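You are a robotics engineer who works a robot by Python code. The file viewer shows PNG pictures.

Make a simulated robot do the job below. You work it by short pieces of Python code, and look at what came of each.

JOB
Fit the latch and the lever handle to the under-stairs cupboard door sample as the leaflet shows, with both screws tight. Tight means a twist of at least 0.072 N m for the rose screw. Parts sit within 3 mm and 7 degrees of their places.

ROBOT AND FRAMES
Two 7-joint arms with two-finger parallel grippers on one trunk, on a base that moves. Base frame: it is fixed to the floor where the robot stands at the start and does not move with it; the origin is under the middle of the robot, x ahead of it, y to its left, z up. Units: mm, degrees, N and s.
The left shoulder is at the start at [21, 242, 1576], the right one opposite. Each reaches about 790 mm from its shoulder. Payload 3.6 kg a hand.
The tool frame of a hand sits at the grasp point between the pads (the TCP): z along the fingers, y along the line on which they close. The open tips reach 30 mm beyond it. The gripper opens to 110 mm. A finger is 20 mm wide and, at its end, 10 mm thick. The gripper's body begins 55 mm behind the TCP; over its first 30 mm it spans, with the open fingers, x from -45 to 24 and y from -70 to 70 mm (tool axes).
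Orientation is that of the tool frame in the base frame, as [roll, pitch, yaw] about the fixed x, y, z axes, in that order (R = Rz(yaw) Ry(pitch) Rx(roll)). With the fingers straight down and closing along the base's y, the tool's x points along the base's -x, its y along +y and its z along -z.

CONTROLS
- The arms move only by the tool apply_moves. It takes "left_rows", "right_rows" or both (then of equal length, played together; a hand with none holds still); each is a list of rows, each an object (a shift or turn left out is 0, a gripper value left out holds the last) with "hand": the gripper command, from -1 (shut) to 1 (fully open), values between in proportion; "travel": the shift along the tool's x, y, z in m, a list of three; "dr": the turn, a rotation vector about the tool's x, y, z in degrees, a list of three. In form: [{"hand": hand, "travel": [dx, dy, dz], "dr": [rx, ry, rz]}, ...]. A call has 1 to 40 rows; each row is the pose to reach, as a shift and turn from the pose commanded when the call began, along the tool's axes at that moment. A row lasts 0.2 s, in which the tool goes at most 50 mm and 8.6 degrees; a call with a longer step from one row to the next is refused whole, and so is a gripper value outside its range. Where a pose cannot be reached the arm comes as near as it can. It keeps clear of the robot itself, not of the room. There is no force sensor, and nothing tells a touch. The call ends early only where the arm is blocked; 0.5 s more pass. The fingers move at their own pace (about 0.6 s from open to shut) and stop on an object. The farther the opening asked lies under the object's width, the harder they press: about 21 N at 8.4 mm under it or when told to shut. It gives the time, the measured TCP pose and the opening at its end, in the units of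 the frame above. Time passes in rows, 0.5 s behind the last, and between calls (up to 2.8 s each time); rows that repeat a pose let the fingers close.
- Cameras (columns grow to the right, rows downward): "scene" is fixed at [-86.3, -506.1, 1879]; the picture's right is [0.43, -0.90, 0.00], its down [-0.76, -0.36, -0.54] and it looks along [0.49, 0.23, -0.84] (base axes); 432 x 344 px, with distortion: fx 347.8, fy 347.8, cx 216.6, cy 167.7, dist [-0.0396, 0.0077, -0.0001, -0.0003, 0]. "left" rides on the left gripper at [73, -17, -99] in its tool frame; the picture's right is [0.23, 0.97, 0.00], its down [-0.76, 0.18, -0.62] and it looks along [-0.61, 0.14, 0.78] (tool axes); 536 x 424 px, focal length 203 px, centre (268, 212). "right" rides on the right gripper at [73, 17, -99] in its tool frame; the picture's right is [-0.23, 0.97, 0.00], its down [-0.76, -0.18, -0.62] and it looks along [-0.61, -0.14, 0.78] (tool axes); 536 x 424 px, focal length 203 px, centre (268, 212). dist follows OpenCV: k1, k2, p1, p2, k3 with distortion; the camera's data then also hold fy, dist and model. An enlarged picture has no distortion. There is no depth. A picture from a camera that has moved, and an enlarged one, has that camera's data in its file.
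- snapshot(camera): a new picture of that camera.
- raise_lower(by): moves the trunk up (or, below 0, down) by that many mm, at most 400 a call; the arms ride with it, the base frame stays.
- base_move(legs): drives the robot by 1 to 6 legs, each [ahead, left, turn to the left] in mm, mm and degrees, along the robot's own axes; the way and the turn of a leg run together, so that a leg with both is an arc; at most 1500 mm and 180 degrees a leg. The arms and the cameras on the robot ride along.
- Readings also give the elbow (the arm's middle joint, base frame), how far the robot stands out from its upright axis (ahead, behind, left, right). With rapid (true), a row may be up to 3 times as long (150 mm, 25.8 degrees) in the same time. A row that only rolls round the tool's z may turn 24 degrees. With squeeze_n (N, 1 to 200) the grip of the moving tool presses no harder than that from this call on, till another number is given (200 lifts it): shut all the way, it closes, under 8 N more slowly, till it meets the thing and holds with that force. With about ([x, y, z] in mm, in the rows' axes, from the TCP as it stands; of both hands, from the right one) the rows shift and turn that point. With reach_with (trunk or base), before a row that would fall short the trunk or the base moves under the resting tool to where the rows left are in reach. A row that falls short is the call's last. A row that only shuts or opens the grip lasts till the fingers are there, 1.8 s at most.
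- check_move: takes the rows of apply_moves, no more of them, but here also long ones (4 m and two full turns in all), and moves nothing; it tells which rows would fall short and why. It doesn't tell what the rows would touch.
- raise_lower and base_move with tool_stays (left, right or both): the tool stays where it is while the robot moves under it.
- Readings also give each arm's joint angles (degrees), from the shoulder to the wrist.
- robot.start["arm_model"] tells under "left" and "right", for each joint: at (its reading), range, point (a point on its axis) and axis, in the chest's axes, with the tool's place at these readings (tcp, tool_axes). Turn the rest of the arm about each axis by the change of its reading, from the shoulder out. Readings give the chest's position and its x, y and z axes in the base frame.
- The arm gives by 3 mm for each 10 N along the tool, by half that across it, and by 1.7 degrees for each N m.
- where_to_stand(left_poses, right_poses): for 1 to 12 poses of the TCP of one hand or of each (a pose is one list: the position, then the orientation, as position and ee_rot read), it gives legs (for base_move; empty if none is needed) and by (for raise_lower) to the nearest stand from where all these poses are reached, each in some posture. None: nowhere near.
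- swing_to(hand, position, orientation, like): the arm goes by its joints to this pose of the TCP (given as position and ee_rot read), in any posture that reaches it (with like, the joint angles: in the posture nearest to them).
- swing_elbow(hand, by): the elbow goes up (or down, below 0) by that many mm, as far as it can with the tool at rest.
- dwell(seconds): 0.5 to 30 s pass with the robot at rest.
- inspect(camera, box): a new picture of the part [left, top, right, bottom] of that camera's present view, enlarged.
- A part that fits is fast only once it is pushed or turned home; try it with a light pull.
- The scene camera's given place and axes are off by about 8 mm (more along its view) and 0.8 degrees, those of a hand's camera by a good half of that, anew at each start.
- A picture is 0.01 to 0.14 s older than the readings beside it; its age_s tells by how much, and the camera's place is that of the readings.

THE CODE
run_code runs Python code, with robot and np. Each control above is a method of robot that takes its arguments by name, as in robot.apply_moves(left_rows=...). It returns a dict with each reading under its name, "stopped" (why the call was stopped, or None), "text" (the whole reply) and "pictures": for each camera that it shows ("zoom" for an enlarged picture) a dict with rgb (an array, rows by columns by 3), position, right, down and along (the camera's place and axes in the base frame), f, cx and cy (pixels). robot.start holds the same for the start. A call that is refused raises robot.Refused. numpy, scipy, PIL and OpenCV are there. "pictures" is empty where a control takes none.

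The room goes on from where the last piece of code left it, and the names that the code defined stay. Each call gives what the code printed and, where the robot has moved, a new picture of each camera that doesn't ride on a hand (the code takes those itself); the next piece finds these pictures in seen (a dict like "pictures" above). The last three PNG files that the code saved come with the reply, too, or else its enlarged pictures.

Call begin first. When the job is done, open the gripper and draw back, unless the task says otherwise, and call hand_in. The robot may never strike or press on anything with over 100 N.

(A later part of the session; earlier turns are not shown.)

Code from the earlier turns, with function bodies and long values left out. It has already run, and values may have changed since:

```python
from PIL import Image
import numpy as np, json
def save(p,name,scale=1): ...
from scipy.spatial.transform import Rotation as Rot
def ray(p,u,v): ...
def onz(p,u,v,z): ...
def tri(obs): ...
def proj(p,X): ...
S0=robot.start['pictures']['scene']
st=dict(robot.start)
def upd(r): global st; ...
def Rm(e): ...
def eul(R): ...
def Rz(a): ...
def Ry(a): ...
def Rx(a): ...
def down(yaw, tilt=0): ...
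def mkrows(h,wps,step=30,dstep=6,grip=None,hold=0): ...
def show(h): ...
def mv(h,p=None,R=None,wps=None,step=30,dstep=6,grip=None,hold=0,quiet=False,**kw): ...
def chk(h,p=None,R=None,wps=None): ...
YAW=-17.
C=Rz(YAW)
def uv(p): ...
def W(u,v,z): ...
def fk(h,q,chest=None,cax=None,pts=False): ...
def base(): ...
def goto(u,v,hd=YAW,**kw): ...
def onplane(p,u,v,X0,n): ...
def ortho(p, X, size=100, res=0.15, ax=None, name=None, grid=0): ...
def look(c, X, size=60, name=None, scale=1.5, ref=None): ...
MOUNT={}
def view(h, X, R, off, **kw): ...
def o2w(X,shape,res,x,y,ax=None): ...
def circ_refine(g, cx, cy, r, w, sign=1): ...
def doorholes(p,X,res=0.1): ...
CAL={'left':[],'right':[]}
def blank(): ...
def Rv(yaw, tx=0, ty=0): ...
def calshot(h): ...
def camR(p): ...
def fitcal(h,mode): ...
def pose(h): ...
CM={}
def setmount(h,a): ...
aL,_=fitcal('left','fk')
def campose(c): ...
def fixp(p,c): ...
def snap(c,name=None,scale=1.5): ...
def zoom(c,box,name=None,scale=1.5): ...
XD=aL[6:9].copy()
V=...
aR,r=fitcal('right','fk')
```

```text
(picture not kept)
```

```python
for p,_ in CAL['right']:
    t,R=fk('right',p['q'],*p['chest'])
    print(p['chest'][0],'tcp-fk',p['tcpraw']-t,'cam in tool',R.T@(p['raw'][0]-t),np.degrees(Rot.from_matrix(p['raw'][1]@(R@MOUNT['right'][1]).T).as_rotvec()),p['age_s'],uv(onz(p,*_[0],870)))
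sv=[(p['position'],p['right'],p['down'],p['along'],p['tcp']) for p,_ in CAL['right']]
for p,_ in CAL['right']:
    p['position']=p['raw'][0]; p['right'],p['down'],p['along']=p['raw'][1].T; p['tcp']=p['tcpraw']
for m in('cam','tcp'): a,r=fitcal('right',m); print(r.T)
for (p,_),s in zip(CAL['right'],sv): p['position'],p['right'],p['down'],p['along'],p['tcp']=s
```

```text
[-32.9, -535.6, 1305.6] tcp-fk [ 0.   -0.27  0.25] cam in tool [ 73.15  17.66 -97.3 ] [ 0.1  -0.17 -0.09] 0.036 [ 563.61 -535.39  870.  ]
[-32.6, -535.5, 1305.4] tcp-fk [ 1.17 -0.19 -1.46] cam in tool [ 74.43  16.93 -97.69] [-0.05 -0.11 -0.08] 0.02 [ 564.08 -537.47  870.  ]
[-32.8, -535.6, 1305.4] tcp-fk [-0.63 -0.4   0.1 ] cam in tool [ 72.35  16.98 -97.84] [ 0.1   0.03 -0.12] 0.038 [ 560.89 -533.35  870.  ]
[-33.0, -535.2, 1305.5] tcp-fk [-0.4   0.25 -0.73] cam in tool [ 73.24  16.51 -99.75] [ 0.17  0.14 -0.08] 0.022 [ 557.08 -537.06  870.  ]
[-33.8, -534.9, 1306.4] tcp-fk [ 1.25 -0.51 -1.41] cam in tool [ 74.37  16.48 -97.27] [-0.1   0.14  0.01] 0.022 [ 556.31 -539.72  870.  ]
[-34.5, -535.7, 1306.7] tcp-fk [ 1.66  1.87 -0.51] cam in tool [ 74.59  15.95 -97.6 ] [-0.05  0.22  0.07] 0.022 [ 556.77 -540.88  870.  ]
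[-34.7, -535.8, 1306.5] tcp-fk [ 1.48  0.24 -1.32] cam in tool [ 73.57  16.23 -95.61] [ 0.21  0.1  -0.09] 0.023 [ 557.16 -534.06  870.  ]
[-35.0, -535.9, 1306.7] tcp-fk [ 1.02 -0.34 -1.25] cam in tool [ 72.14  14.86 -97.82] [ 0.15  0.05 -0.01] 0.04 [ 556.74 -534.59  870.  ]
[-34.9, -536.0, 1306.3] tcp-fk [ 0.85 -0.07 -1.99] cam in tool [ 71.62  18.41 -96.79] [ 0.01 -0.07 -0.02] 0.031 [ 563.68 -536.35  870.  ]
[-35.0, -535.7, 1306.8] tcp-fk [ 1.56  0.82 -0.13] cam in tool [ 71.38  18.44 -97.19] [-0.16 -0.05 -0.08] 0.025 [ 562.53 -536.91  870.  ]
[-33.6, -536.9, 1306.3] tcp-fk [ 1.28  1.74 -0.75] cam in tool [ 72.74  19.38 -99.08] [ 0.14 -0.03 -0.04] 0.016 [ 564.05 -537.28  870.  ]
[-33.6, -536.6, 1306.4] tcp-fk [ 0.21  1.64 -1.55] cam in tool [ 73.27  19.27 -97.48] [ 0.04 -0.12 -0.02] 0.026 [ 563.34 -536.74  870.  ]
cam [  -3.5     0.64   -2.55    0.21    0.25   -0.54  379.52 -677.36  869.74
  -16.93   17.22] rms 0.5200508536533778 0.02958698698751242 sd [0.32 0.36 0.61 0.06 0.11 0.11 0.1  0.09 0.29 0.15 0.06] [ 560.98 -536.8   869.74]
[[ 0.09  1.1  -0.22 -0.08 -0.35 -0.7  -0.06 -0.1   0.15  0.36 -0.12 -0.08]
 [ 0.34  1.41 -0.12 -0.62 -0.25 -0.68  0.77 -0.19 -0.35 -0.33 -0.5   0.52]]
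tcp [  -2.88   -0.54   -2.5     0.14    0.11   -0.4   378.78 -677.82  870.33
  -17.06   17.07] rms 0.5945635537601052 0.031522421194812605 sd [0.35 0.4  0.67 0.06 0.13 0.13 0.11 0.1  0.32 0.16 0.06] [ 560.4  -537.46  870.33]
[[ 0.5  -1.2  -0.09  0.04  0.09  1.19 -0.09 -0.12  0.19 -0.29 -0.2  -0.04]
 [-0.87 -0.02 -0.01 -0.12  0.37 -0.61 -0.09  0.45  0.94  0.85 -1.36  0.48]]
at 128 s; pictures: none, as the robot has not moved
```

```python
for p,_ in CAL['right']: print(Rot.from_matrix(p['chest'][1]).as_euler('xyz',degrees=True)*10,end=' ')
print(st['robot x, y, heading'])
sv=[p['chest'] for p,_ in CAL['right']]
for p,_ in CAL['right']: p['chest']=sv[0]
a,r=fitcal('right','fk'); print(r.T)
for (p,_),s in zip(CAL['right'],sv): p['chest']=(sv[0][0],s[1])
a,r=fitcal('right','fk'); print(r.T)
for (p,_),s in zip(CAL['right'],sv): p['chest']=s
for i in range(3):
    r=upd(robot.dwell(seconds=1)); print(st['chest position'],st['right_position'],st['right_joint angles'],st['robot x, y, heading'],st['left_position'])
```

```text
[   0.01   35.79 -167.37] [  -0.1    35.89 -167.38] [  -0.     35.88 -167.37] [  -0.05   35.6  -167.37] [  -0.07   35.89 -167.37] [  -0.17   35.79 -167.34] [  -0.11   35.74 -167.38] [  -0.02   35.55 -167.37] [   0.05   35.71 -167.37] [  -0.13   35.53 -167.38] [  -0.01   35.72 -167.37] [  -0.13   35.71 -167.38] [-56.4, -529.5, -16.8]
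fk [  -3.26   -1.41   -0.29    0.19    0.25   -0.43  379.08 -677.79  870.18
  -16.96   16.9 ] rms 0.33307088988361166 0.02049990699275358 sd [0.22 0.24 0.41 0.04 0.08 0.08 0.07 0.06 0.2  0.1  0.04] [ 560.68 -537.35  870.18]
[[ 0.4   0.39 -0.51 -0.07 -0.37 -0.54  0.05 -0.01 -0.46  0.24  0.51  0.38]
 [-0.16  0.15 -0.05  0.47 -0.14  0.25 -0.31 -0.24 -0.2   0.42 -0.44  0.25]]
fk [  -3.24   -1.32   -0.64    0.19    0.24   -0.42  379.09 -677.85  870.16
  -16.98   16.93] rms 0.3501930053204437 0.018762997899516173 sd [0.21 0.23 0.4  0.04 0.07 0.08 0.06 0.06 0.19 0.1  0.04] [ 560.71 -537.4   870.16]
[[ 0.36  0.5  -0.57  0.03 -0.38 -0.61  0.08  0.13 -0.53  0.1   0.48  0.42]
 [-0.09  0.26  0.03  0.5  -0.17  0.26 -0.28 -0.32 -0.24  0.33 -0.45  0.18]]
[-33.5, -536.7, 1306.3] [378.1, -677.9, 933.6] [54.1, 7.3, -65.7, 77.2, 87.6, -117.8, 99.0] [-56.5, -529.5, -16.8] [337.3, -341.7, 1030.7]
[-33.5, -536.7, 1306.3] [378.1, -677.8, 933.6] [54.1, 7.2, -65.7, 77.2, 87.6, -117.8, 99.0] [-56.5, -529.5, -16.8] [337.3, -341.7, 1030.7]
[-33.5, -536.7, 1306.3] [378.1, -677.8, 933.6] [54.1, 7.2, -65.7, 77.2, 87.6, -117.8, 99.0] [-56.5, -529.5, -16.8] [337.3, -341.7, 1030.7]
at 131 s; pictures: scene
```

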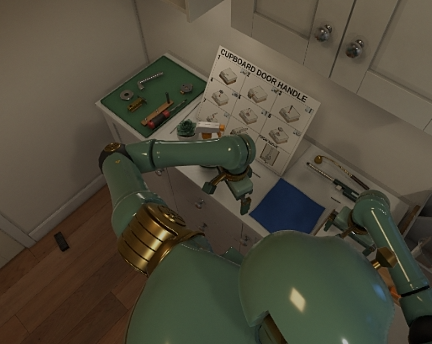

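```python
CH=np.array([-32.8,-535.8,1305.6]); CHK=(list(st['trunk travel left (down, up)']),list(st['robot x, y, heading']))
def upd(r):
    global CH,CHK
    for k,v in r.items():
        if k not in('pictures',): st[k]=v
    if r.get('stopped'): print('STOPPED:',r['stopped'])
    tt=st['trunk travel left (down, up)']; b=st['robot x, y, heading']
    if abs(tt[0]-CHK[0][0])>1.5 or np.abs(np.array(b)-CHK[1]).max()>3 or np.linalg.norm(CH-st['chest position'])>5:
        print('chest refrozen',CH,'->',st['chest position']); CH=np.array(st['chest position']); CHK=(list(tt),list(b))
    return r
def pose(h): return fk(h,st[h+'_joint angles'],CH)
for h in CAL:
    for p,_ in CAL[h]: p['chest']=(CH.copy(),p['chest'][1])
aL,_=fitcal('left','fk'); aR,_=fitcal('right','fk'); setmount('left',aL); setmount('right',aR)
XD=(aL[6:9]+aR[6:9])/2; print(uv(XD),CM)
XE=XD+W(-62,0,-20)
view('right',XE,Rv(0,55,0),[25,0,75],hold=1)
snap('right','a.png'); pE1=look('right',XE,70,'b.png')
```

```text
fk [   0.24    0.76    0.5    -0.19    0.24    0.1   378.77 -677.77  870.38
  -17.01   17.04] rms 0.3695765160155677 0.01955524931735323 sd [0.18 0.21 0.35 0.03 0.06 0.06 0.05 0.06 0.17 0.08 0.03] [ 560.38 -537.41  870.38]
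fk [  -3.24   -1.32   -0.64    0.19    0.24   -0.42  379.19 -678.05  870.16
  -16.98   16.93] rms 0.35019254084049317 0.018763015233396657 sd [0.21 0.23 0.4  0.04 0.07 0.08 0.06 0.06 0.19 0.1  0.04] [ 560.86 -537.56  870.16]
[ 560.62 -537.49  870.27] {'left': (array([ 70.69, -17.35, -98.18]), array([[ 0.23, -0.76, -0.61],
       [ 0.97,  0.18,  0.15],
       [-0.  , -0.63,  0.78]])), 'right': (array([ 73.88,  13.69, -98.04]), array([[-0.22, -0.77, -0.6 ],
       [ 0.98, -0.17, -0.14],
       [ 0.  , -0.62,  0.79]]))}
right t=133 [274.1, -644.8, 911.4] [180.0, 55.0, 162.9] open 110.2 J [34.5, 16.9, -93.2, 109.9, 13.5, -115.7, 130.2] elb [49.4, -876.8, 1040.8]
at 133 s; pictures: scene, a.png, b.png
```

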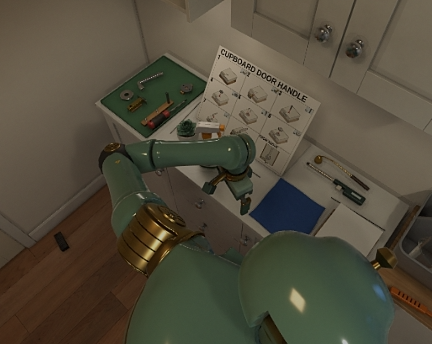

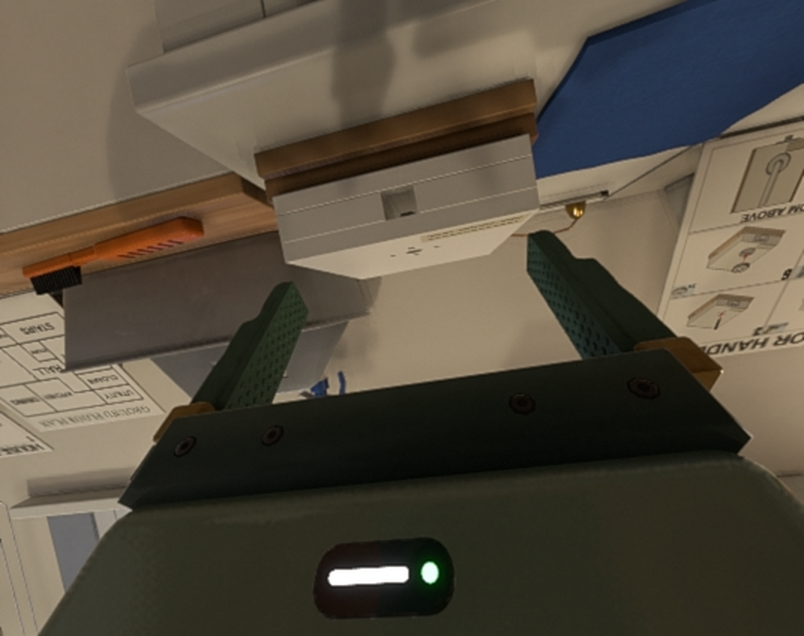

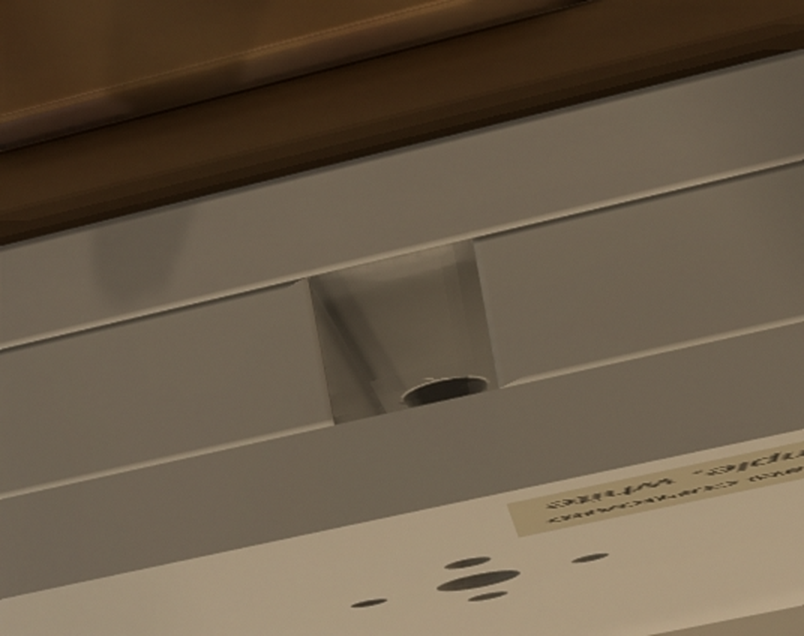

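```python
for q in [(0,598),(400,513),(800,428)]: print('top edge',uv(onz(pE1,q[0]/1.5,q[1]/1.5,XD[2])-XD))
ue=np.mean([uv(onz(pE1,q[0]/1.5,q[1]/1.5,XD[2])-XD)[0] for q in [(0,598),(400,513),(800,428)]])
o,sc=doorholes(CAL['left'][0][0],XD)
for q in [(308,278),(474,239),(499,387),(333,424),(0,244)]: print(uv(onplane(pE1,q[0]/1.5,q[1]/1.5,XD+W(ue,0,0),C[:,0])-XD))
print(proj(pE1,XD)*1.5)
FR=(-C[:,1],np.array([0,0,-1.]))
ortho(pE1,XD+W(-57,0,-20),(80,60),0.1,ax=FR,name='a.png',grid=5);
```

```text
top edge [-59.56 -52.05   0.  ]
top edge [-59.97  -4.21   0.  ]
top edge [-60.34  40.     0.  ]
[-59.96  -9.75 -27.48]
[-59.96   9.12 -27.49]
[-59.96   9.03 -11.24]
[-59.96  -9.88 -11.19]
[-59.96 -44.02 -39.1 ]
[483.16 583.91]
at 133 s; pictures: a.png
```

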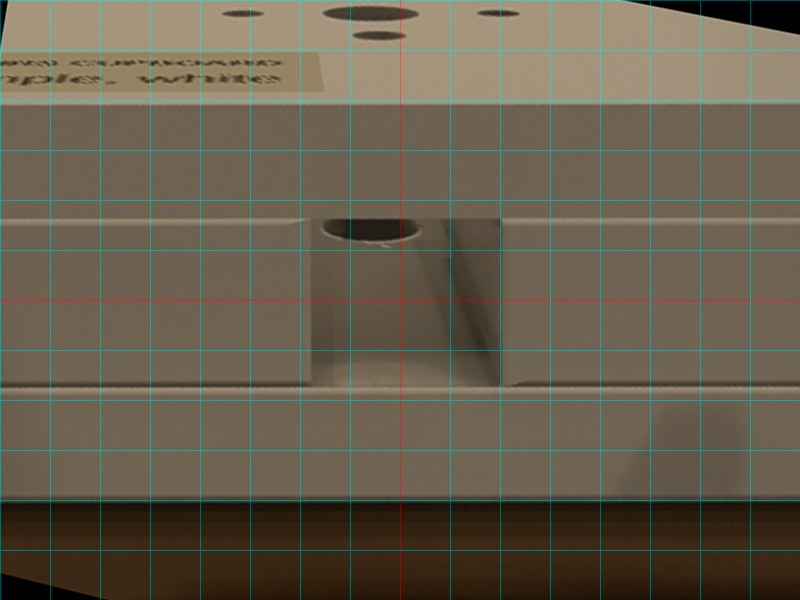

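```python
def g_of(mm): return float(np.clip(mm/55.-1,-1,1))
def grip(h,mm,n=1,**kw):
    r=upd(robot.apply_moves(**{h+'_rows':[{'hand':g_of(mm)}]*n},**kw)); print(h,'opening',st[h+'_opening']); return r
mv('right',W(440,-600,930),Rv(35,50,0)); 
mv('left',wps=[(W(520,-360,1030),Rv(0)),(W(560,-400,930),Rv(0))],grip=g_of(10),hold=1)
t,R=pose('left'); Xf=t+R@[0,0,20]
print(proj(campose('right'),Xf))
snap('right','a.png')
pa=look('right',Xf,60,'b.png'); pb=look('left',Xf,60,'c.png')
```

```text
right t=135 [248.4, -701.9, 931.7] [-145.5, 38.8, -149.4] open 110.2 J [45.2, 27.9, -100.8, 123.5, 27.8, -120.4, 104.2] elb [61.8, -940.4, 1086.9]
left t=137 [416.0, -545.9, 929.5] [179.9, 0.3, 163.0] open 10.4 J [44.1, 19.2, -52.4, 89.0, 86.7, -125.5, 92.9] elb [279.9, -292.6, 1089.4]
[385.53 237.72]
at 137 s; pictures: scene, a.png, b.png, c.png
```

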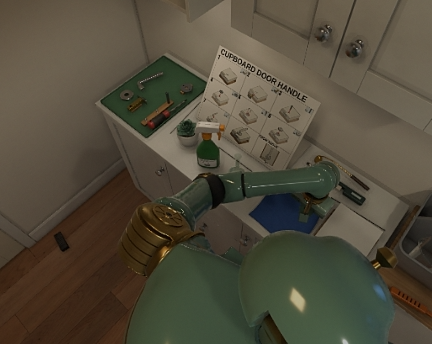

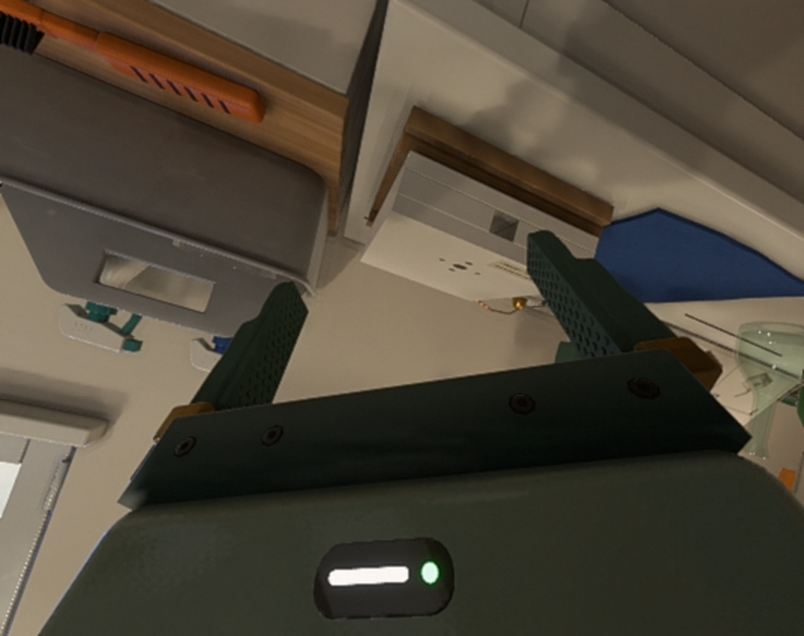

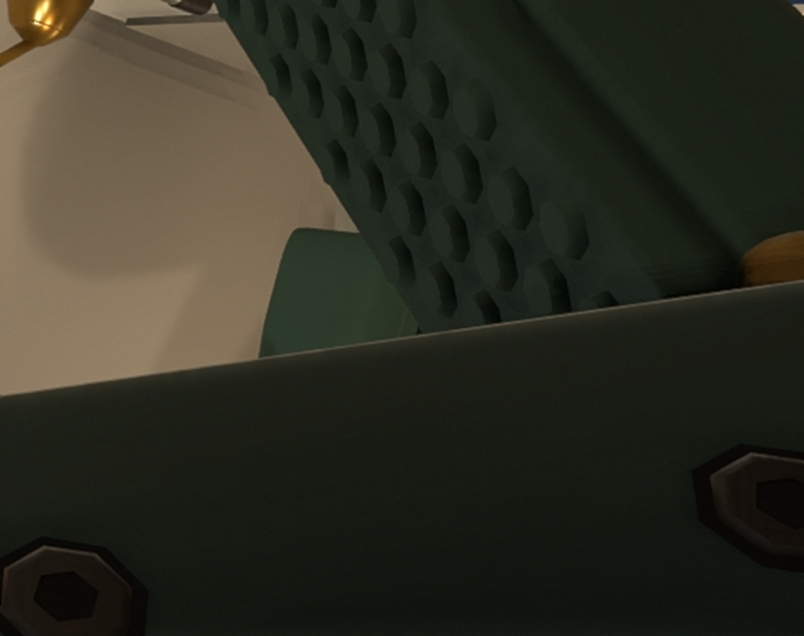

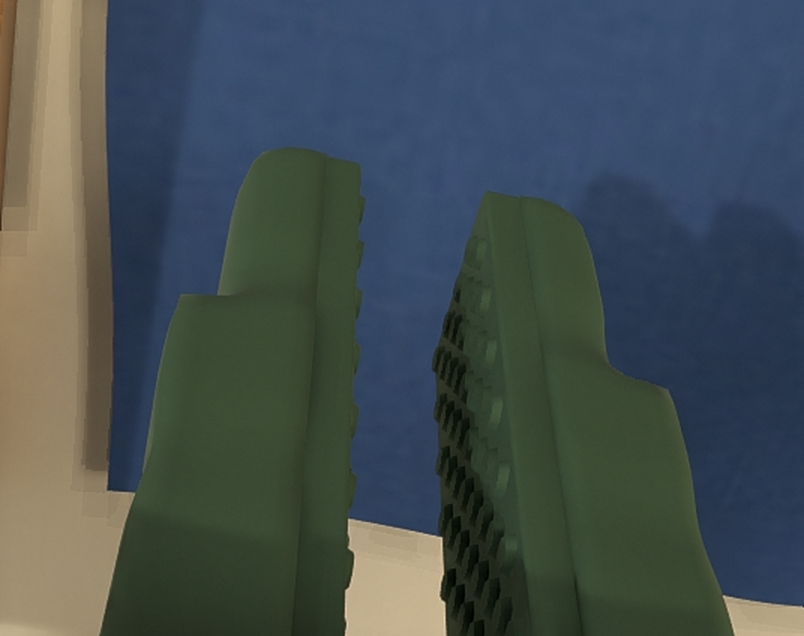

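```python
def Rview(az,el): return down(YAW+az,90-el)
t,R=pose('left'); Xf=t+R@[0,0,20]
view('right',Xf,Rview(55,30),[0,0,190],hold=1)
snap('right','a.png')
pa=look('right',Xf,60,'b.png')
def intool(p,h=None):
    t,R=(p['tcp'],p['R']) if h is None else pose(h)
    q=dict(p); q['position']=R.T@(p['position']-t)
    for k in('right','down','along'): q[k]=R.T@p[k]
    return q
pbt=intool(pb)
for q in [(360,165),(487,192)]: print(onz(pbt,q[0]/1.5,q[1]/1.5,30))
```

```text
right t=140 [284.0, -649.1, 1005.3] [179.9, 60.1, -141.6] open 110.2 J [69.7, 41.1, -110.8, 128.1, 2.8, -46.4, 89.7] elb [76.6, -1014.9, 1195.1]
[ 9.44 -6.18 30.  ]
[ 9.47  6.29 30.  ]
at 140 s; pictures: scene, a.png, b.png
```

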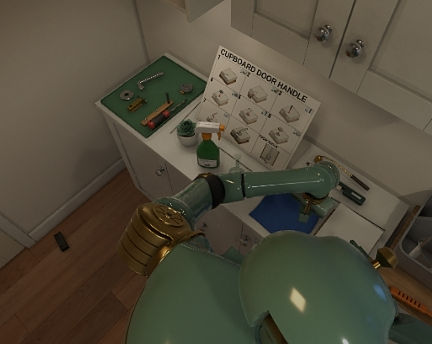

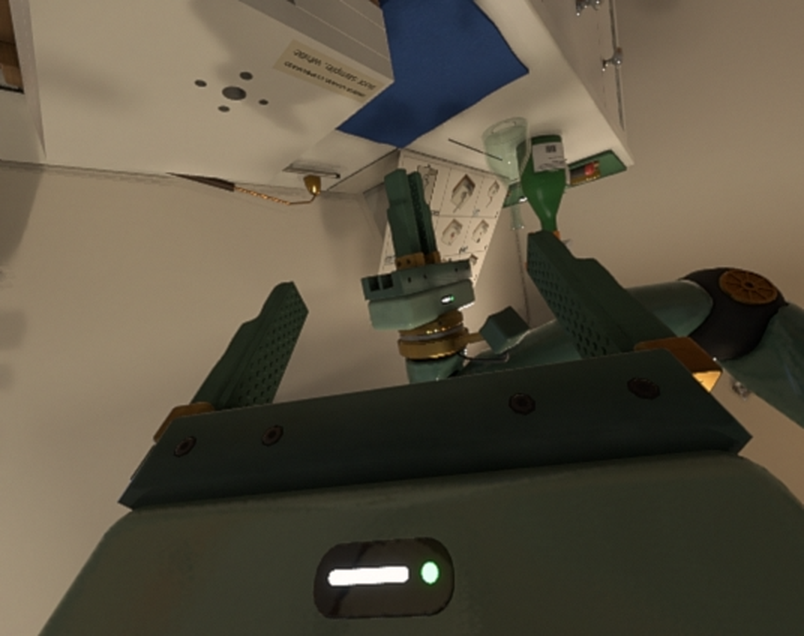

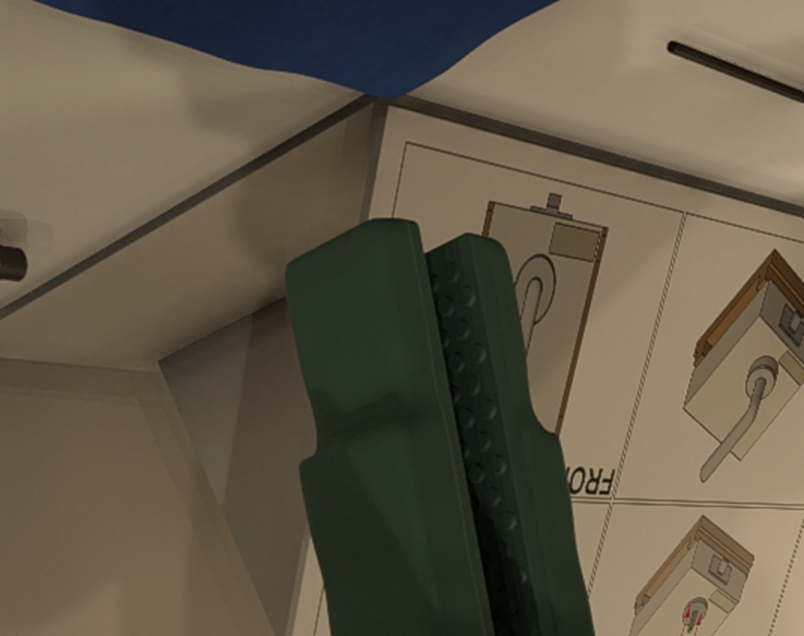

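```python
t,R=pose('left')
for a,b in [((360,165),(416,221)),((487,192),(468,233))]:
    X,e=tri([(pb,a[0]/1.5,a[1]/1.5),(pa,b[0]/1.5,b[1]/1.5)]); print(R.T@(X-t),e)
def park(h):
    u0,v0,_=base(); s=1 if h=='left' else -1
    t,R=pose(h); q=uv(t)
    w=[]
    if q[2]<1020: w.append((W(q[0],q[1],1020),R))
    w.append((W(u0+310,v0+s*290,1030),Rv(0)))
    return mv(h,wps=w)
park('left'); 
chk('right',W(410,-810,1030),Rv(0))
```

```text
[10.19 -6.13 29.45] [0.28, 0.28]
[10.21  6.23 29.4 ] [0.22, 0.22]
left t=142 [324.4, -342.1, 1030.6] [-179.8, 0.2, 162.9] open 10.4 J [30.6, 64.0, -37.9, 135.1, 111.4, -124.7, 100.6] elb [220.3, -76.9, 1175.9]
every row is in reach
at 142 s; pictures: scene
```

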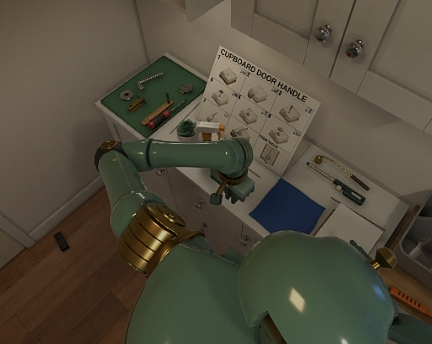

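```python
park('right')
goto(100,60); goto(150,60)
XL=W(550,400,825)
mv('left',W(500,390,1000),Rv(0),grip=1)
view('left',XL,Rv(0),[30,0,110],hold=1)
snap('left','a.png')
pl1=look('left',XL,100,'b.png')
```

```text
right t=146 [154.3, -896.2, 1032.5] [179.8, -0.1, 162.7] open 110.2 J [107.9, 70.8, -124.3, 136.0, 102.9, -85.6, 91.1] elb [-44.3, -1082.9, 1316.1]
chest refrozen [ -32.8 -535.8 1305.6] -> [128.1, 9.0, 1301.8]
base [ 94.52  49.29 -15.9 ] stands out [365.0, 317.0, 590.0, 598.0]
chest refrozen [ 128.1    9.  1301.8] -> [184.1, 2.1, 1301.7]
base [146.8   57.85 -17.1 ] stands out [366.0, 315.0, 590.0, 598.0]
left t=153 [589.2, 225.8, 1000.6] [-179.9, -0.1, 162.8] open 109.7 J [25.4, 64.4, -32.5, 123.5, 105.7, -118.3, 84.0] elb [426.6, 465.7, 1168.5]
left t=155 [672.1, 215.3, 935.1] [179.9, -0.1, 163.2] open 109.7 J [30.6, 48.2, -33.6, 98.2, 93.2, -117.5, 68.2] elb [455.3, 404.3, 1116.8]
at 155 s; pictures: scene, a.png, b.png
```

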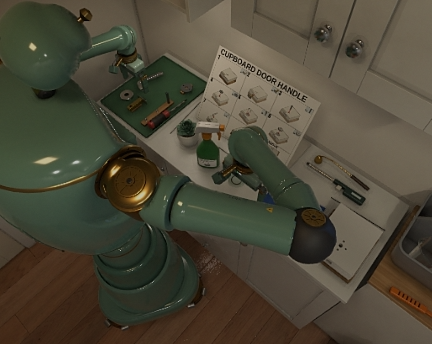

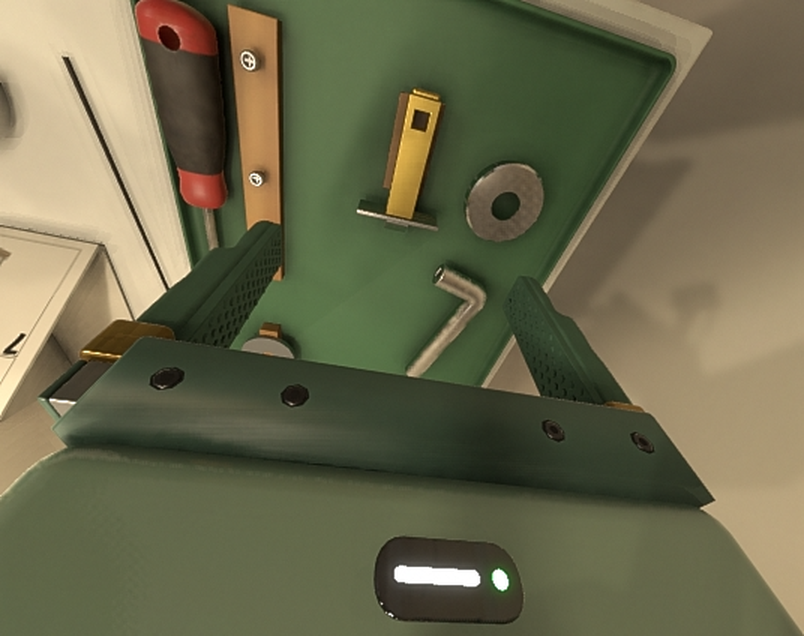

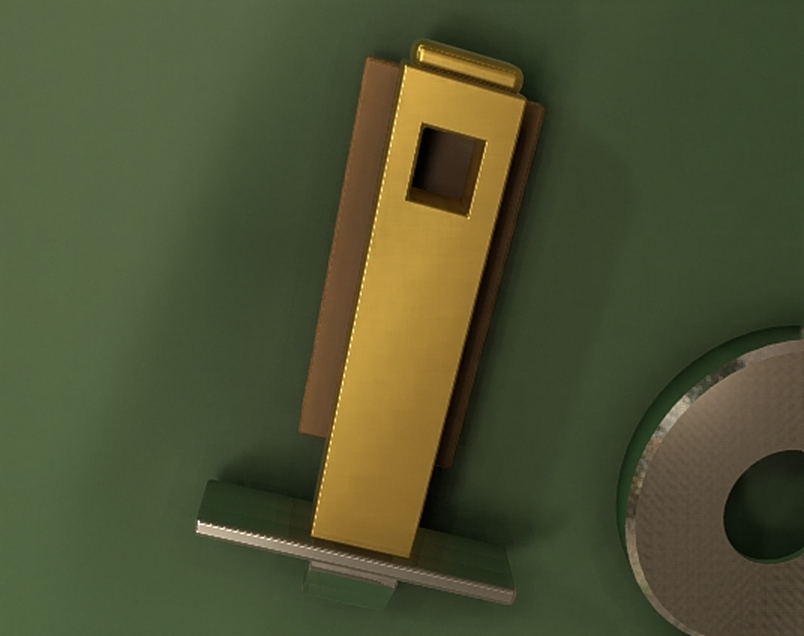

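```python
view('left',XL,Rv(-90),[10,0,110],hold=1)
pl2=look('left',XL,100,'a.png')
view('left',XL,Rv(-180),[0,0,110],hold=1)
pl3=look('left',XL,100,'b.png'); snap('left','c.png');
```

```text
left t=159 [639.0, 212.3, 934.6] [179.9, -0.1, 72.7] open 109.7 J [24.3, 50.0, -31.0, 106.6, 93.1, -118.4, -17.6] elb [431.7, 416.5, 1109.5]
left t=162 [639.4, 220.8, 936.5] [179.9, -0.2, -16.7] open 109.7 J [22.9, 50.0, -28.6, 106.3, 93.3, -118.9, -108.5] elb [426.9, 418.6, 1109.4]
at 162 s; pictures: scene, a.png, b.png, c.png
```

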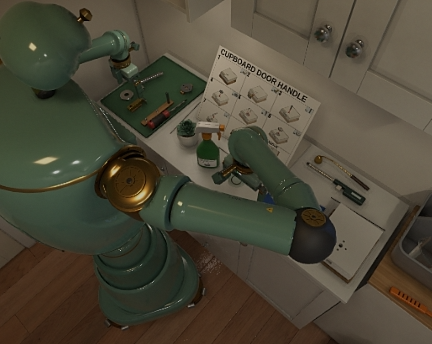

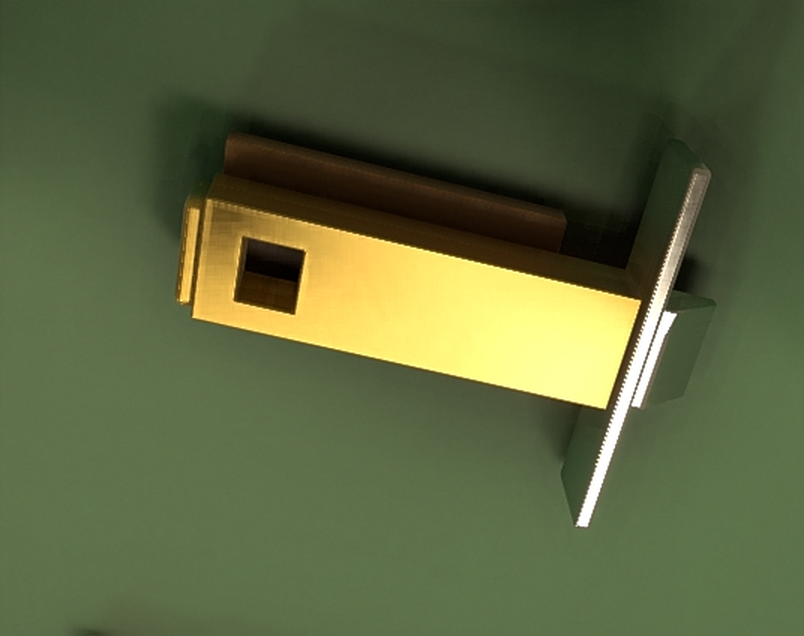

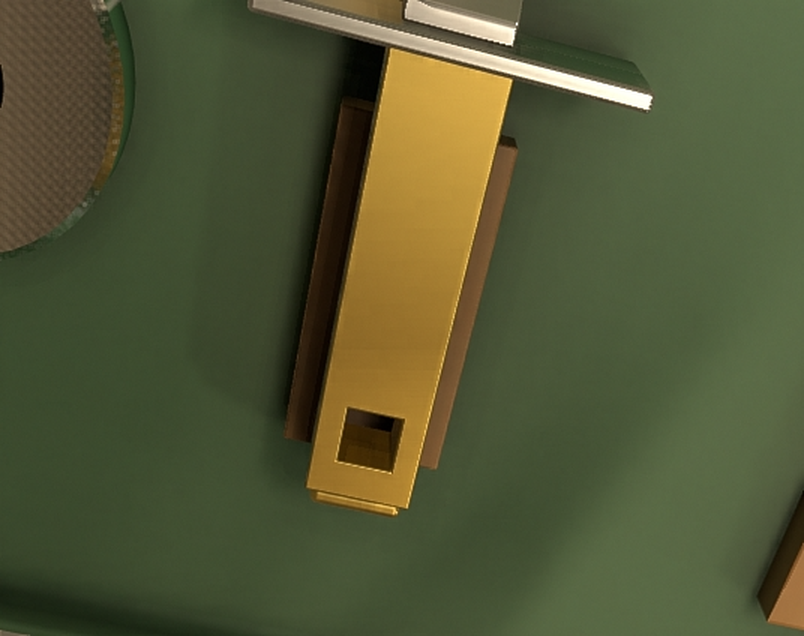

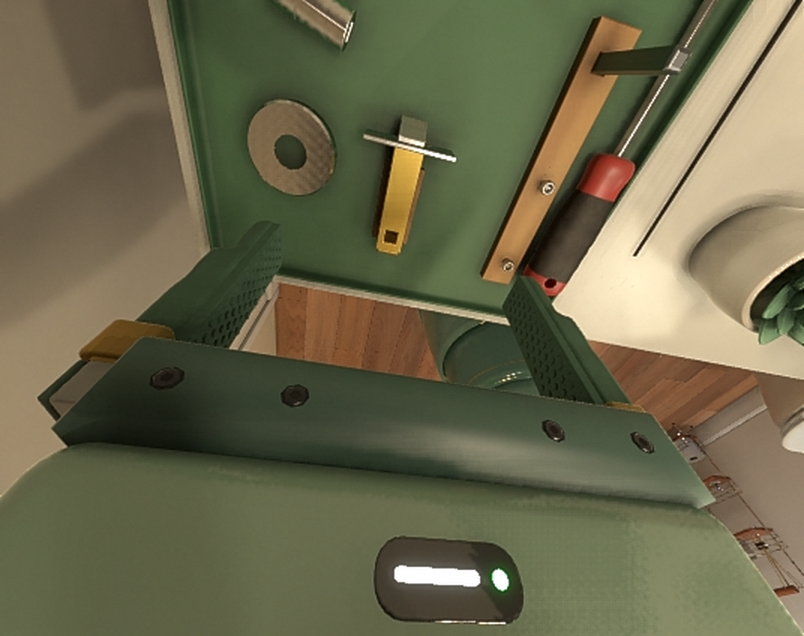

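```python
def T(*obs,s=1.5,q=False):
    X,e=tri([(p,a/s,b/s) for p,a,b in obs])
    if not q: print(uv(X),e)
    return X
n1=T((pl1,404,65),(pl2,192,317),(pl3,408,508)); n2=T((pl1,525,98),(pl2,207,198),(pl3,307,487))
f1=T((pl1,313,537),(pl2,606,409),(pl3,512,78)); f2=T((pl1,410,558),(pl2,641,301),(pl3,387,48))
print('hole'); hh=[T((pl1,423,124),(pl2,234,301),(pl3,393,473)),T((pl1,488,141),(pl2,243,237),(pl3,335,461)),T((pl1,469,217),(pl2,307,251),(pl3,346,407)),T((pl1,406,200),(pl2,296,315),(pl3,405,419))]
print('plate'); T((pl1,197,528),(pl2,583,527),(pl3,651,103)); T((pl1,514,598),(pl2,703,170),(pl3,250,5))
print('block'); T((pl1,367,57),(pl3,437,469)); T((pl1,299,432),(pl3,517,149)); T((pl1,545,105),(pl2,228,138),(pl3,286,437))
print('mat'); 
```

```text
[518.46 392.25 825.18] [0.51, 0.61, 0.75]
[518.27 409.87 825.11] [0.46, 0.47, 0.76]
[586.35 393.12 826.24] [0.59, 0.5, 0.8]
[586.   410.67 826.43] [0.41, 0.39, 0.48]
hole
[524.5  396.4  826.03] [0.56, 0.55, 0.88]
[524.37 406.09 826.12] [0.47, 0.37, 0.66]
[534.07 406.17 826.1 ] [0.41, 0.41, 0.67]
[534.16 396.44 825.85] [0.47, 0.46, 0.77]
plate
[588.38 373.6  829.11] [0.45, 0.51, 0.73]
[587.51 430.09 829.53] [0.43, 0.69, 0.9]
block
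[519.87 386.98 810.63] [0.52, 0.52]
[574.55 387.63 810.99] [0.47, 0.47]
[518.99 415.04 808.69] [0.53, 0.54, 1.0]
mat
at 162 s; pictures: none, as the robot has not moved
```

```python
# leaflet plane from scene rays: top edge at z~1070,u~815; foot on the counter
foot=[onz(S0,198.5,116,800),onz(S0,281.5,175,800)]; print([uv(f) for f in foot])
show('right')
w=[(W(450,-230,1100),Rv(0)),(W(560,-130,1100),Rview(15,50))]
chk('right',wps=w)
```

```text
[array([718.96, 185.21, 800.  ]), array([ 718.24, -235.94,  800.  ])]
right t=162 [366.5, -359.9, 1030.9] [179.9, 0.1, 162.2] open 110.2 J [107.8, 70.7, -124.4, 136.0, 102.7, -85.6, 91.2] elb [165.9, -547.5, 1316.4]
every row is in reach
at 162 s; pictures: scene
```

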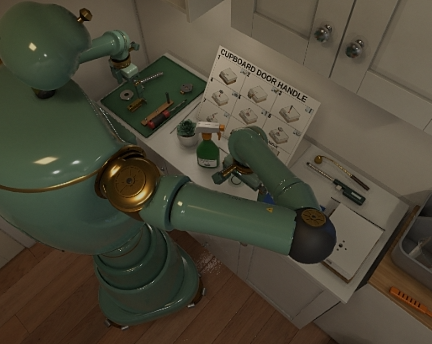

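```python
w=[(W(450,-230,1090),Rv(0)),(W(640,-150,1070),Rview(5,45))]
mv('right',wps=w,hold=1)
p=snap('right','a.png')
```

```text
right t=165 [566.4, -334.1, 1069.1] [179.5, 45.0, 167.7] open 110.2 J [97.5, 52.4, -114.7, 125.5, 50.9, -73.0, 110.0] elb [262.4, -517.4, 1301.8]
at 165 s; pictures: scene, a.png
```

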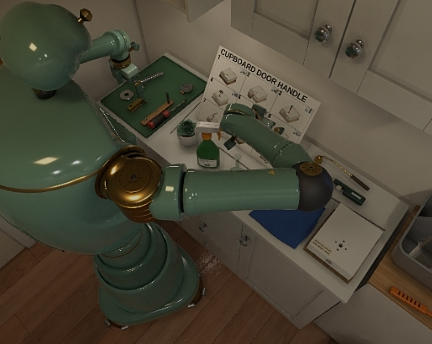

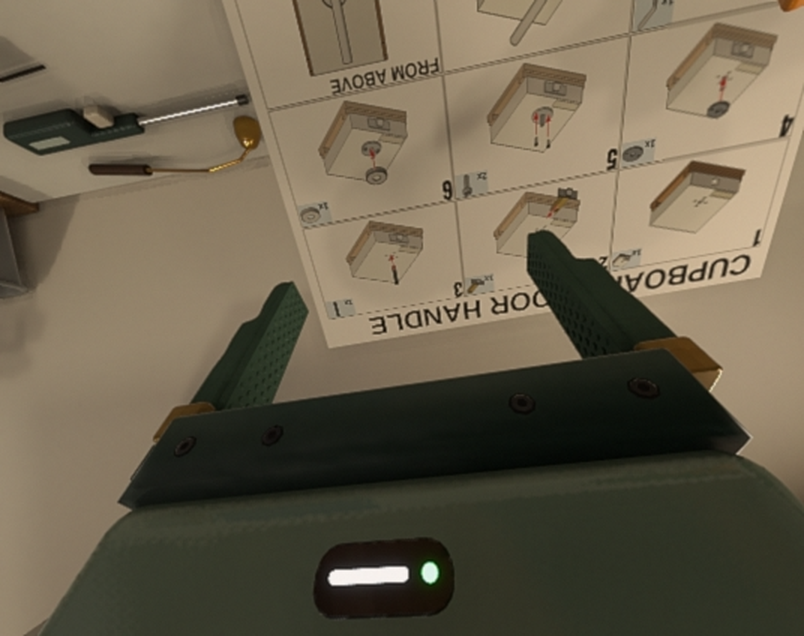

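```python
def z180(c,box,name,scale=1.5):
    p=zoom(c,box); im=Image.fromarray(p['rgb'].astype(np.uint8)).rotate(180); im.resize((int(im.width*scale),int(im.height*scale)),Image.LANCZOS).save(name); return p
z180('right',[310,115,400,186],'a.png'); z180('right',[312,38,402,109],'b.png'); z180('right',[205,135,295,206],'c.png');
```

```text
at 165 s; pictures: a.png, b.png, c.png
```

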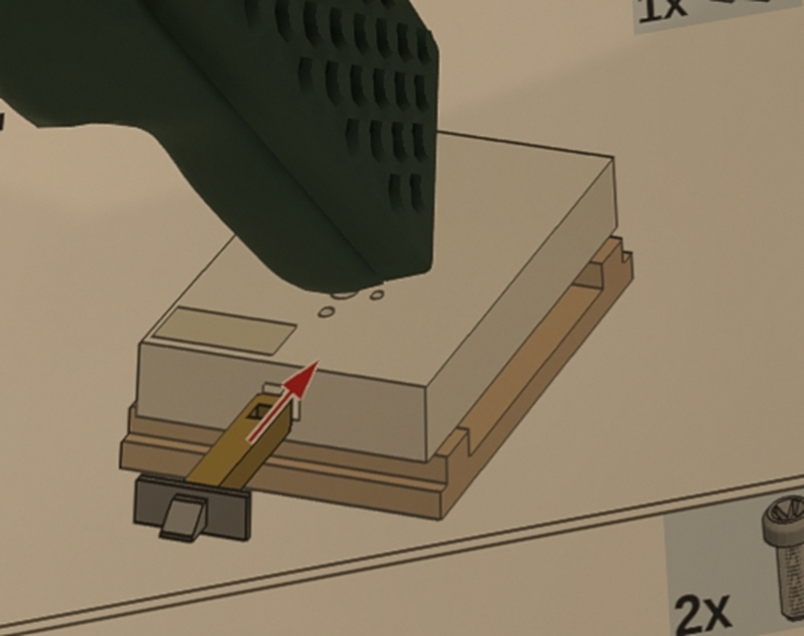

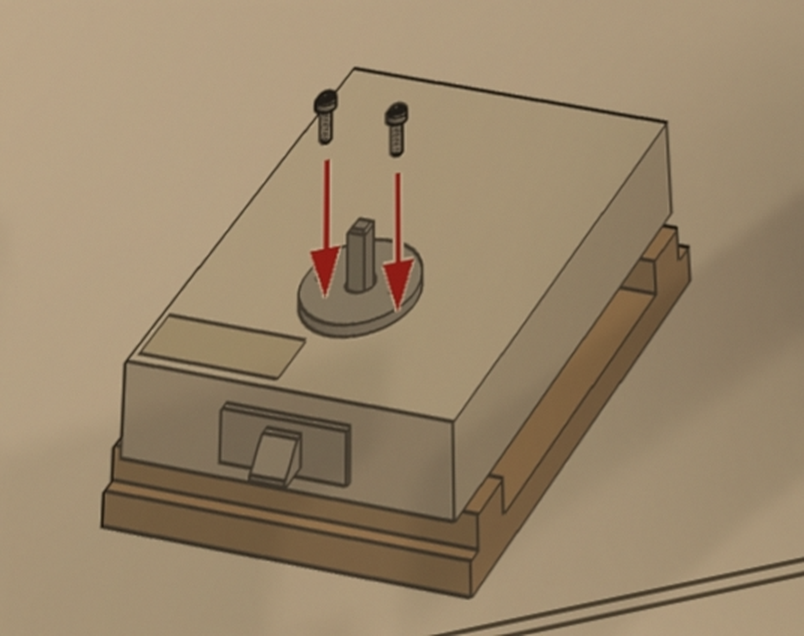

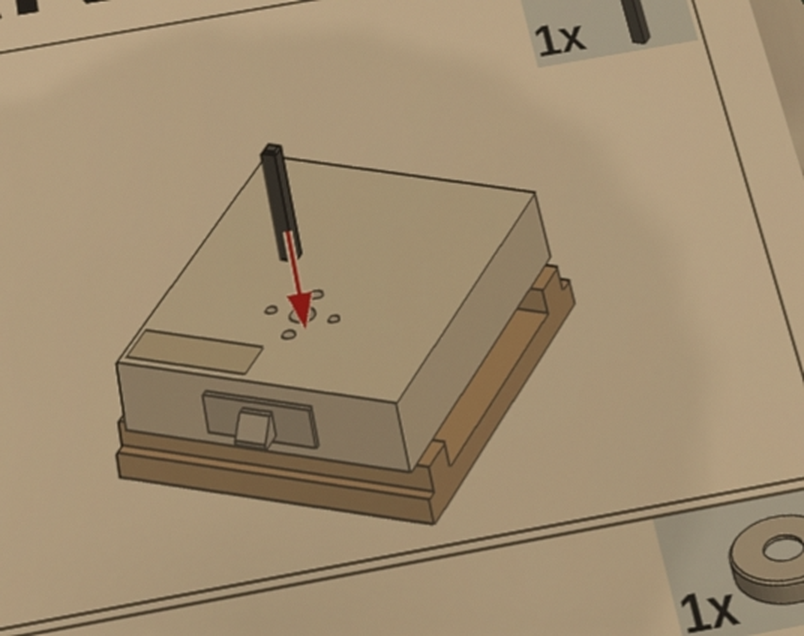

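```python
mv('right',wps=[(W(450,-230,1090),Rv(0)),(W(450,-260,1040),Rv(0))])
Rg=Rv(-180+0.7); Pg=W(573.0,401.7,842)
mv('left',Pg+[0,0,45],Rg,grip=g_of(42),hold=1)
mv('left',Pg,Rg,step=12,hold=1)
t,R=pose('left'); print(uv(t),np.degrees(Rot.from_matrix(R@Rg.T).as_rotvec()))
look('left',t+R@[0,0,20],80,'a.png');
```

```text
right t=168 [354.0, -376.0, 1040.2] [-179.6, 0.1, 163.0] open 110.2 J [107.6, 75.9, -122.7, 136.9, 104.1, -89.1, 87.7] elb [139.8, -549.2, 1314.4]
left t=169 [662.9, 217.5, 889.1] [179.8, 0.1, -16.4] open 42.4 J [23.3, 43.2, -28.4, 94.7, 84.2, -113.3, -118.2] elb [430.1, 388.7, 1087.9]
left t=170 [666.1, 215.8, 843.5] [-179.8, -0.1, -16.5] open 42.4 J [22.3, 39.3, -29.7, 87.0, 75.6, -104.7, -125.8] elb [425.6, 373.0, 1071.5]
[575.84 401.38 843.27] [ 0.15 -0.23 -0.17]
at 170 s; pictures: scene, a.png
```

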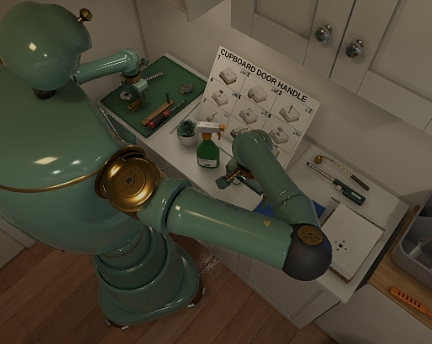

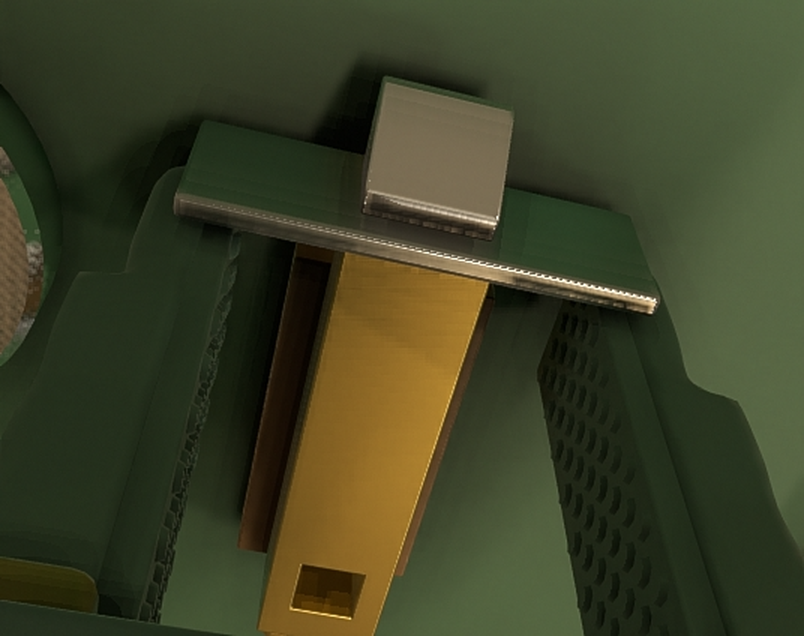

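```python
def perr(h,p,R=None):
    t,Rc=pose(h); return uv(t-p),(np.zeros(3) if R is None else uv(np.degrees(Rot.from_matrix(Rc@R.T).as_rotvec())))
def fine(h,p,R,tol=0.45,atol=0.25,n=5,gain=1.0,verbose=True):
    for i in range(n):
        e,a=perr(h,p,R)
        if verbose: print('  err',e,a)
        if np.abs(e).max()<tol and np.abs(a).max()<atol: return
        t,Rc=pose(h)
        r=mv(h,t+(p-t)*gain,R,hold=1,quiet=True,step=10)
        if r['stopped']: return
    if verbose: print('  err',*perr(h,p,R))
fine('left',Pg,Rg)
t,R=pose('left'); p=look('left',t+R@[0,0,20],80,'a.png');
```

```text
err [ 2.84 -0.32  1.27] [ 0.21 -0.18 -0.17]
  err [-0.53  1.05  0.34] [ 0.24 -0.21  0.44]
  err [-0.42 -1.04  0.49] [-0.2   0.21 -0.15]
  err [ 0.6  -0.69 -1.15] [-0.21  0.26 -0.14]
  err [-0.19  1.62  1.21] [ 0.23 -0.19  0.43]
  err [ 0.11 -0.   -1.25] [ 0.23 -0.17 -0.13]
at 173 s; pictures: scene, a.png
```

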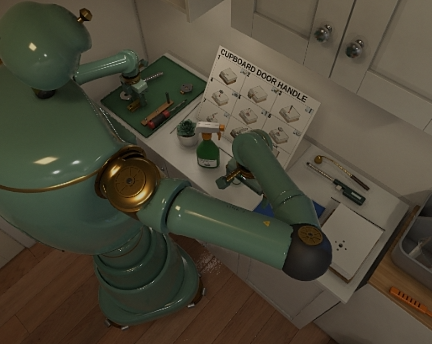

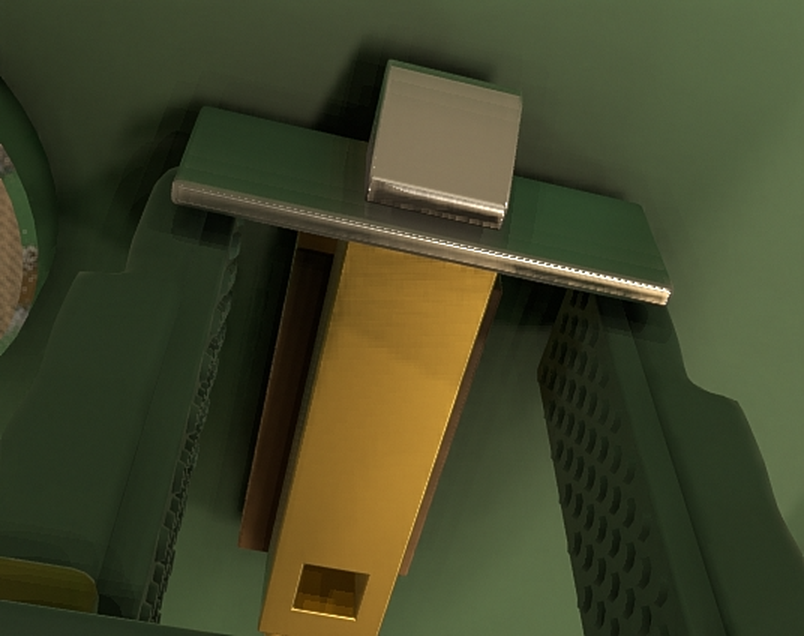

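```python
def rel(h,d=(0,0,0),rot=(0,0,0),step=10,dstep=6,hold=1,grip=None,quiet=True,**kw):
    # shift d and turn rot (rotation vector), both in the counter frame
    t,R=pose(h)
    return mv(h,t+C@np.array(d,float),Rot.from_rotvec(np.radians(C@np.array(rot,float))).as_matrix()@R,step=step,dstep=dstep,hold=hold,grip=grip,quiet=quiet,**kw)
rel('left',(0,0,1.0)); print(perr('left',Pg,Rg))
grip('left',24); grip('left',0); print(perr('left',Pg,Rg))
tg,Rg_=pose('left')
rel('left',(0,0,15),step=5); rel('left',(0,0,60),step=20); show('left')
t,R=pose('left'); pH=look('left',t+R@[-15,0,20],90,'a.png');
```

```text
(array([-0.96, -0.17, -0.02]), array([ 0.2 , -0.2 , -0.12]))
left opening 24.4
left opening 17.2
(array([-0.22, -0.31, -0.06]), array([ 0.26, -0.14, -0.14]))
left t=177 [661.2, 216.6, 914.2] [-179.7, 0.0, -16.5] open 17.2 J [24.8, 45.5, -28.7, 98.8, 88.7, -117.6, -113.4] elb [436.0, 396.8, 1094.2]
at 177 s; pictures: scene, a.png
```

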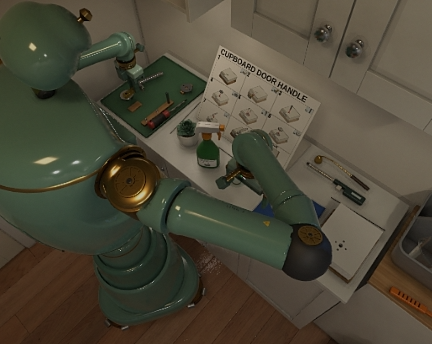

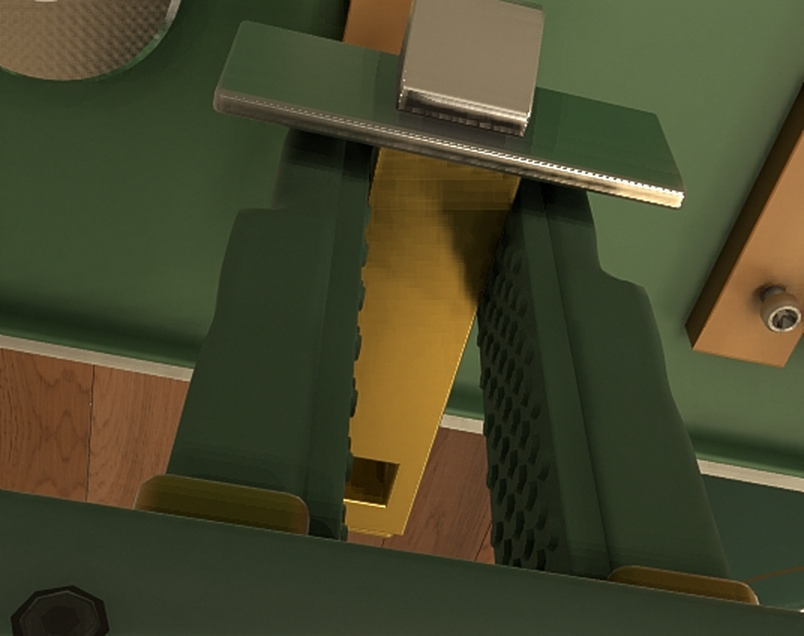

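```python
pt=intool(pH)
for X in [n1,hh[0],hh[3],f1,f2]:
    q=Rg_.T@(X-tg); print(q,proj(pt,q)*1.5)
mv('left',wps=[(W(540,400,1000),Rv(-120)),(W(420,350,1030),Rv(0))])
goto(100,60); goto(100,-520)
```

```text
[-54.44   8.68  16.57] [402.08 530.2 ]
[-48.36   4.59  15.77] [385.09 504.8 ]
[-38.7    4.65  15.97] [398.47 461.26]
[13.46  8.47 15.69] [519.53 170.33]
[13.27 -9.08 15.59] [379.15 142.48]
left t=184 [501.6, 212.4, 1032.7] [-179.8, -0.1, 162.9] open 17.2 J [32.3, 75.3, -44.7, 143.3, 106.8, -111.4, 98.3] elb [420.3, 489.4, 1225.3]
chest refrozen [ 184.1    2.1 1301.7] -> [140.9, 15.2, 1302.7]
base [106.37  58.77 -17.  ] stands out [356.0, 312.0, 608.0, 608.0]
chest refrozen [ 140.9   15.2 1302.7] -> [-39.9, -549.4, 1303.3]
base [ 102.76 -537.23  -16.4 ] stands out [355.0, 312.0, 608.0, 608.0]
at 189 s; pictures: scene
```

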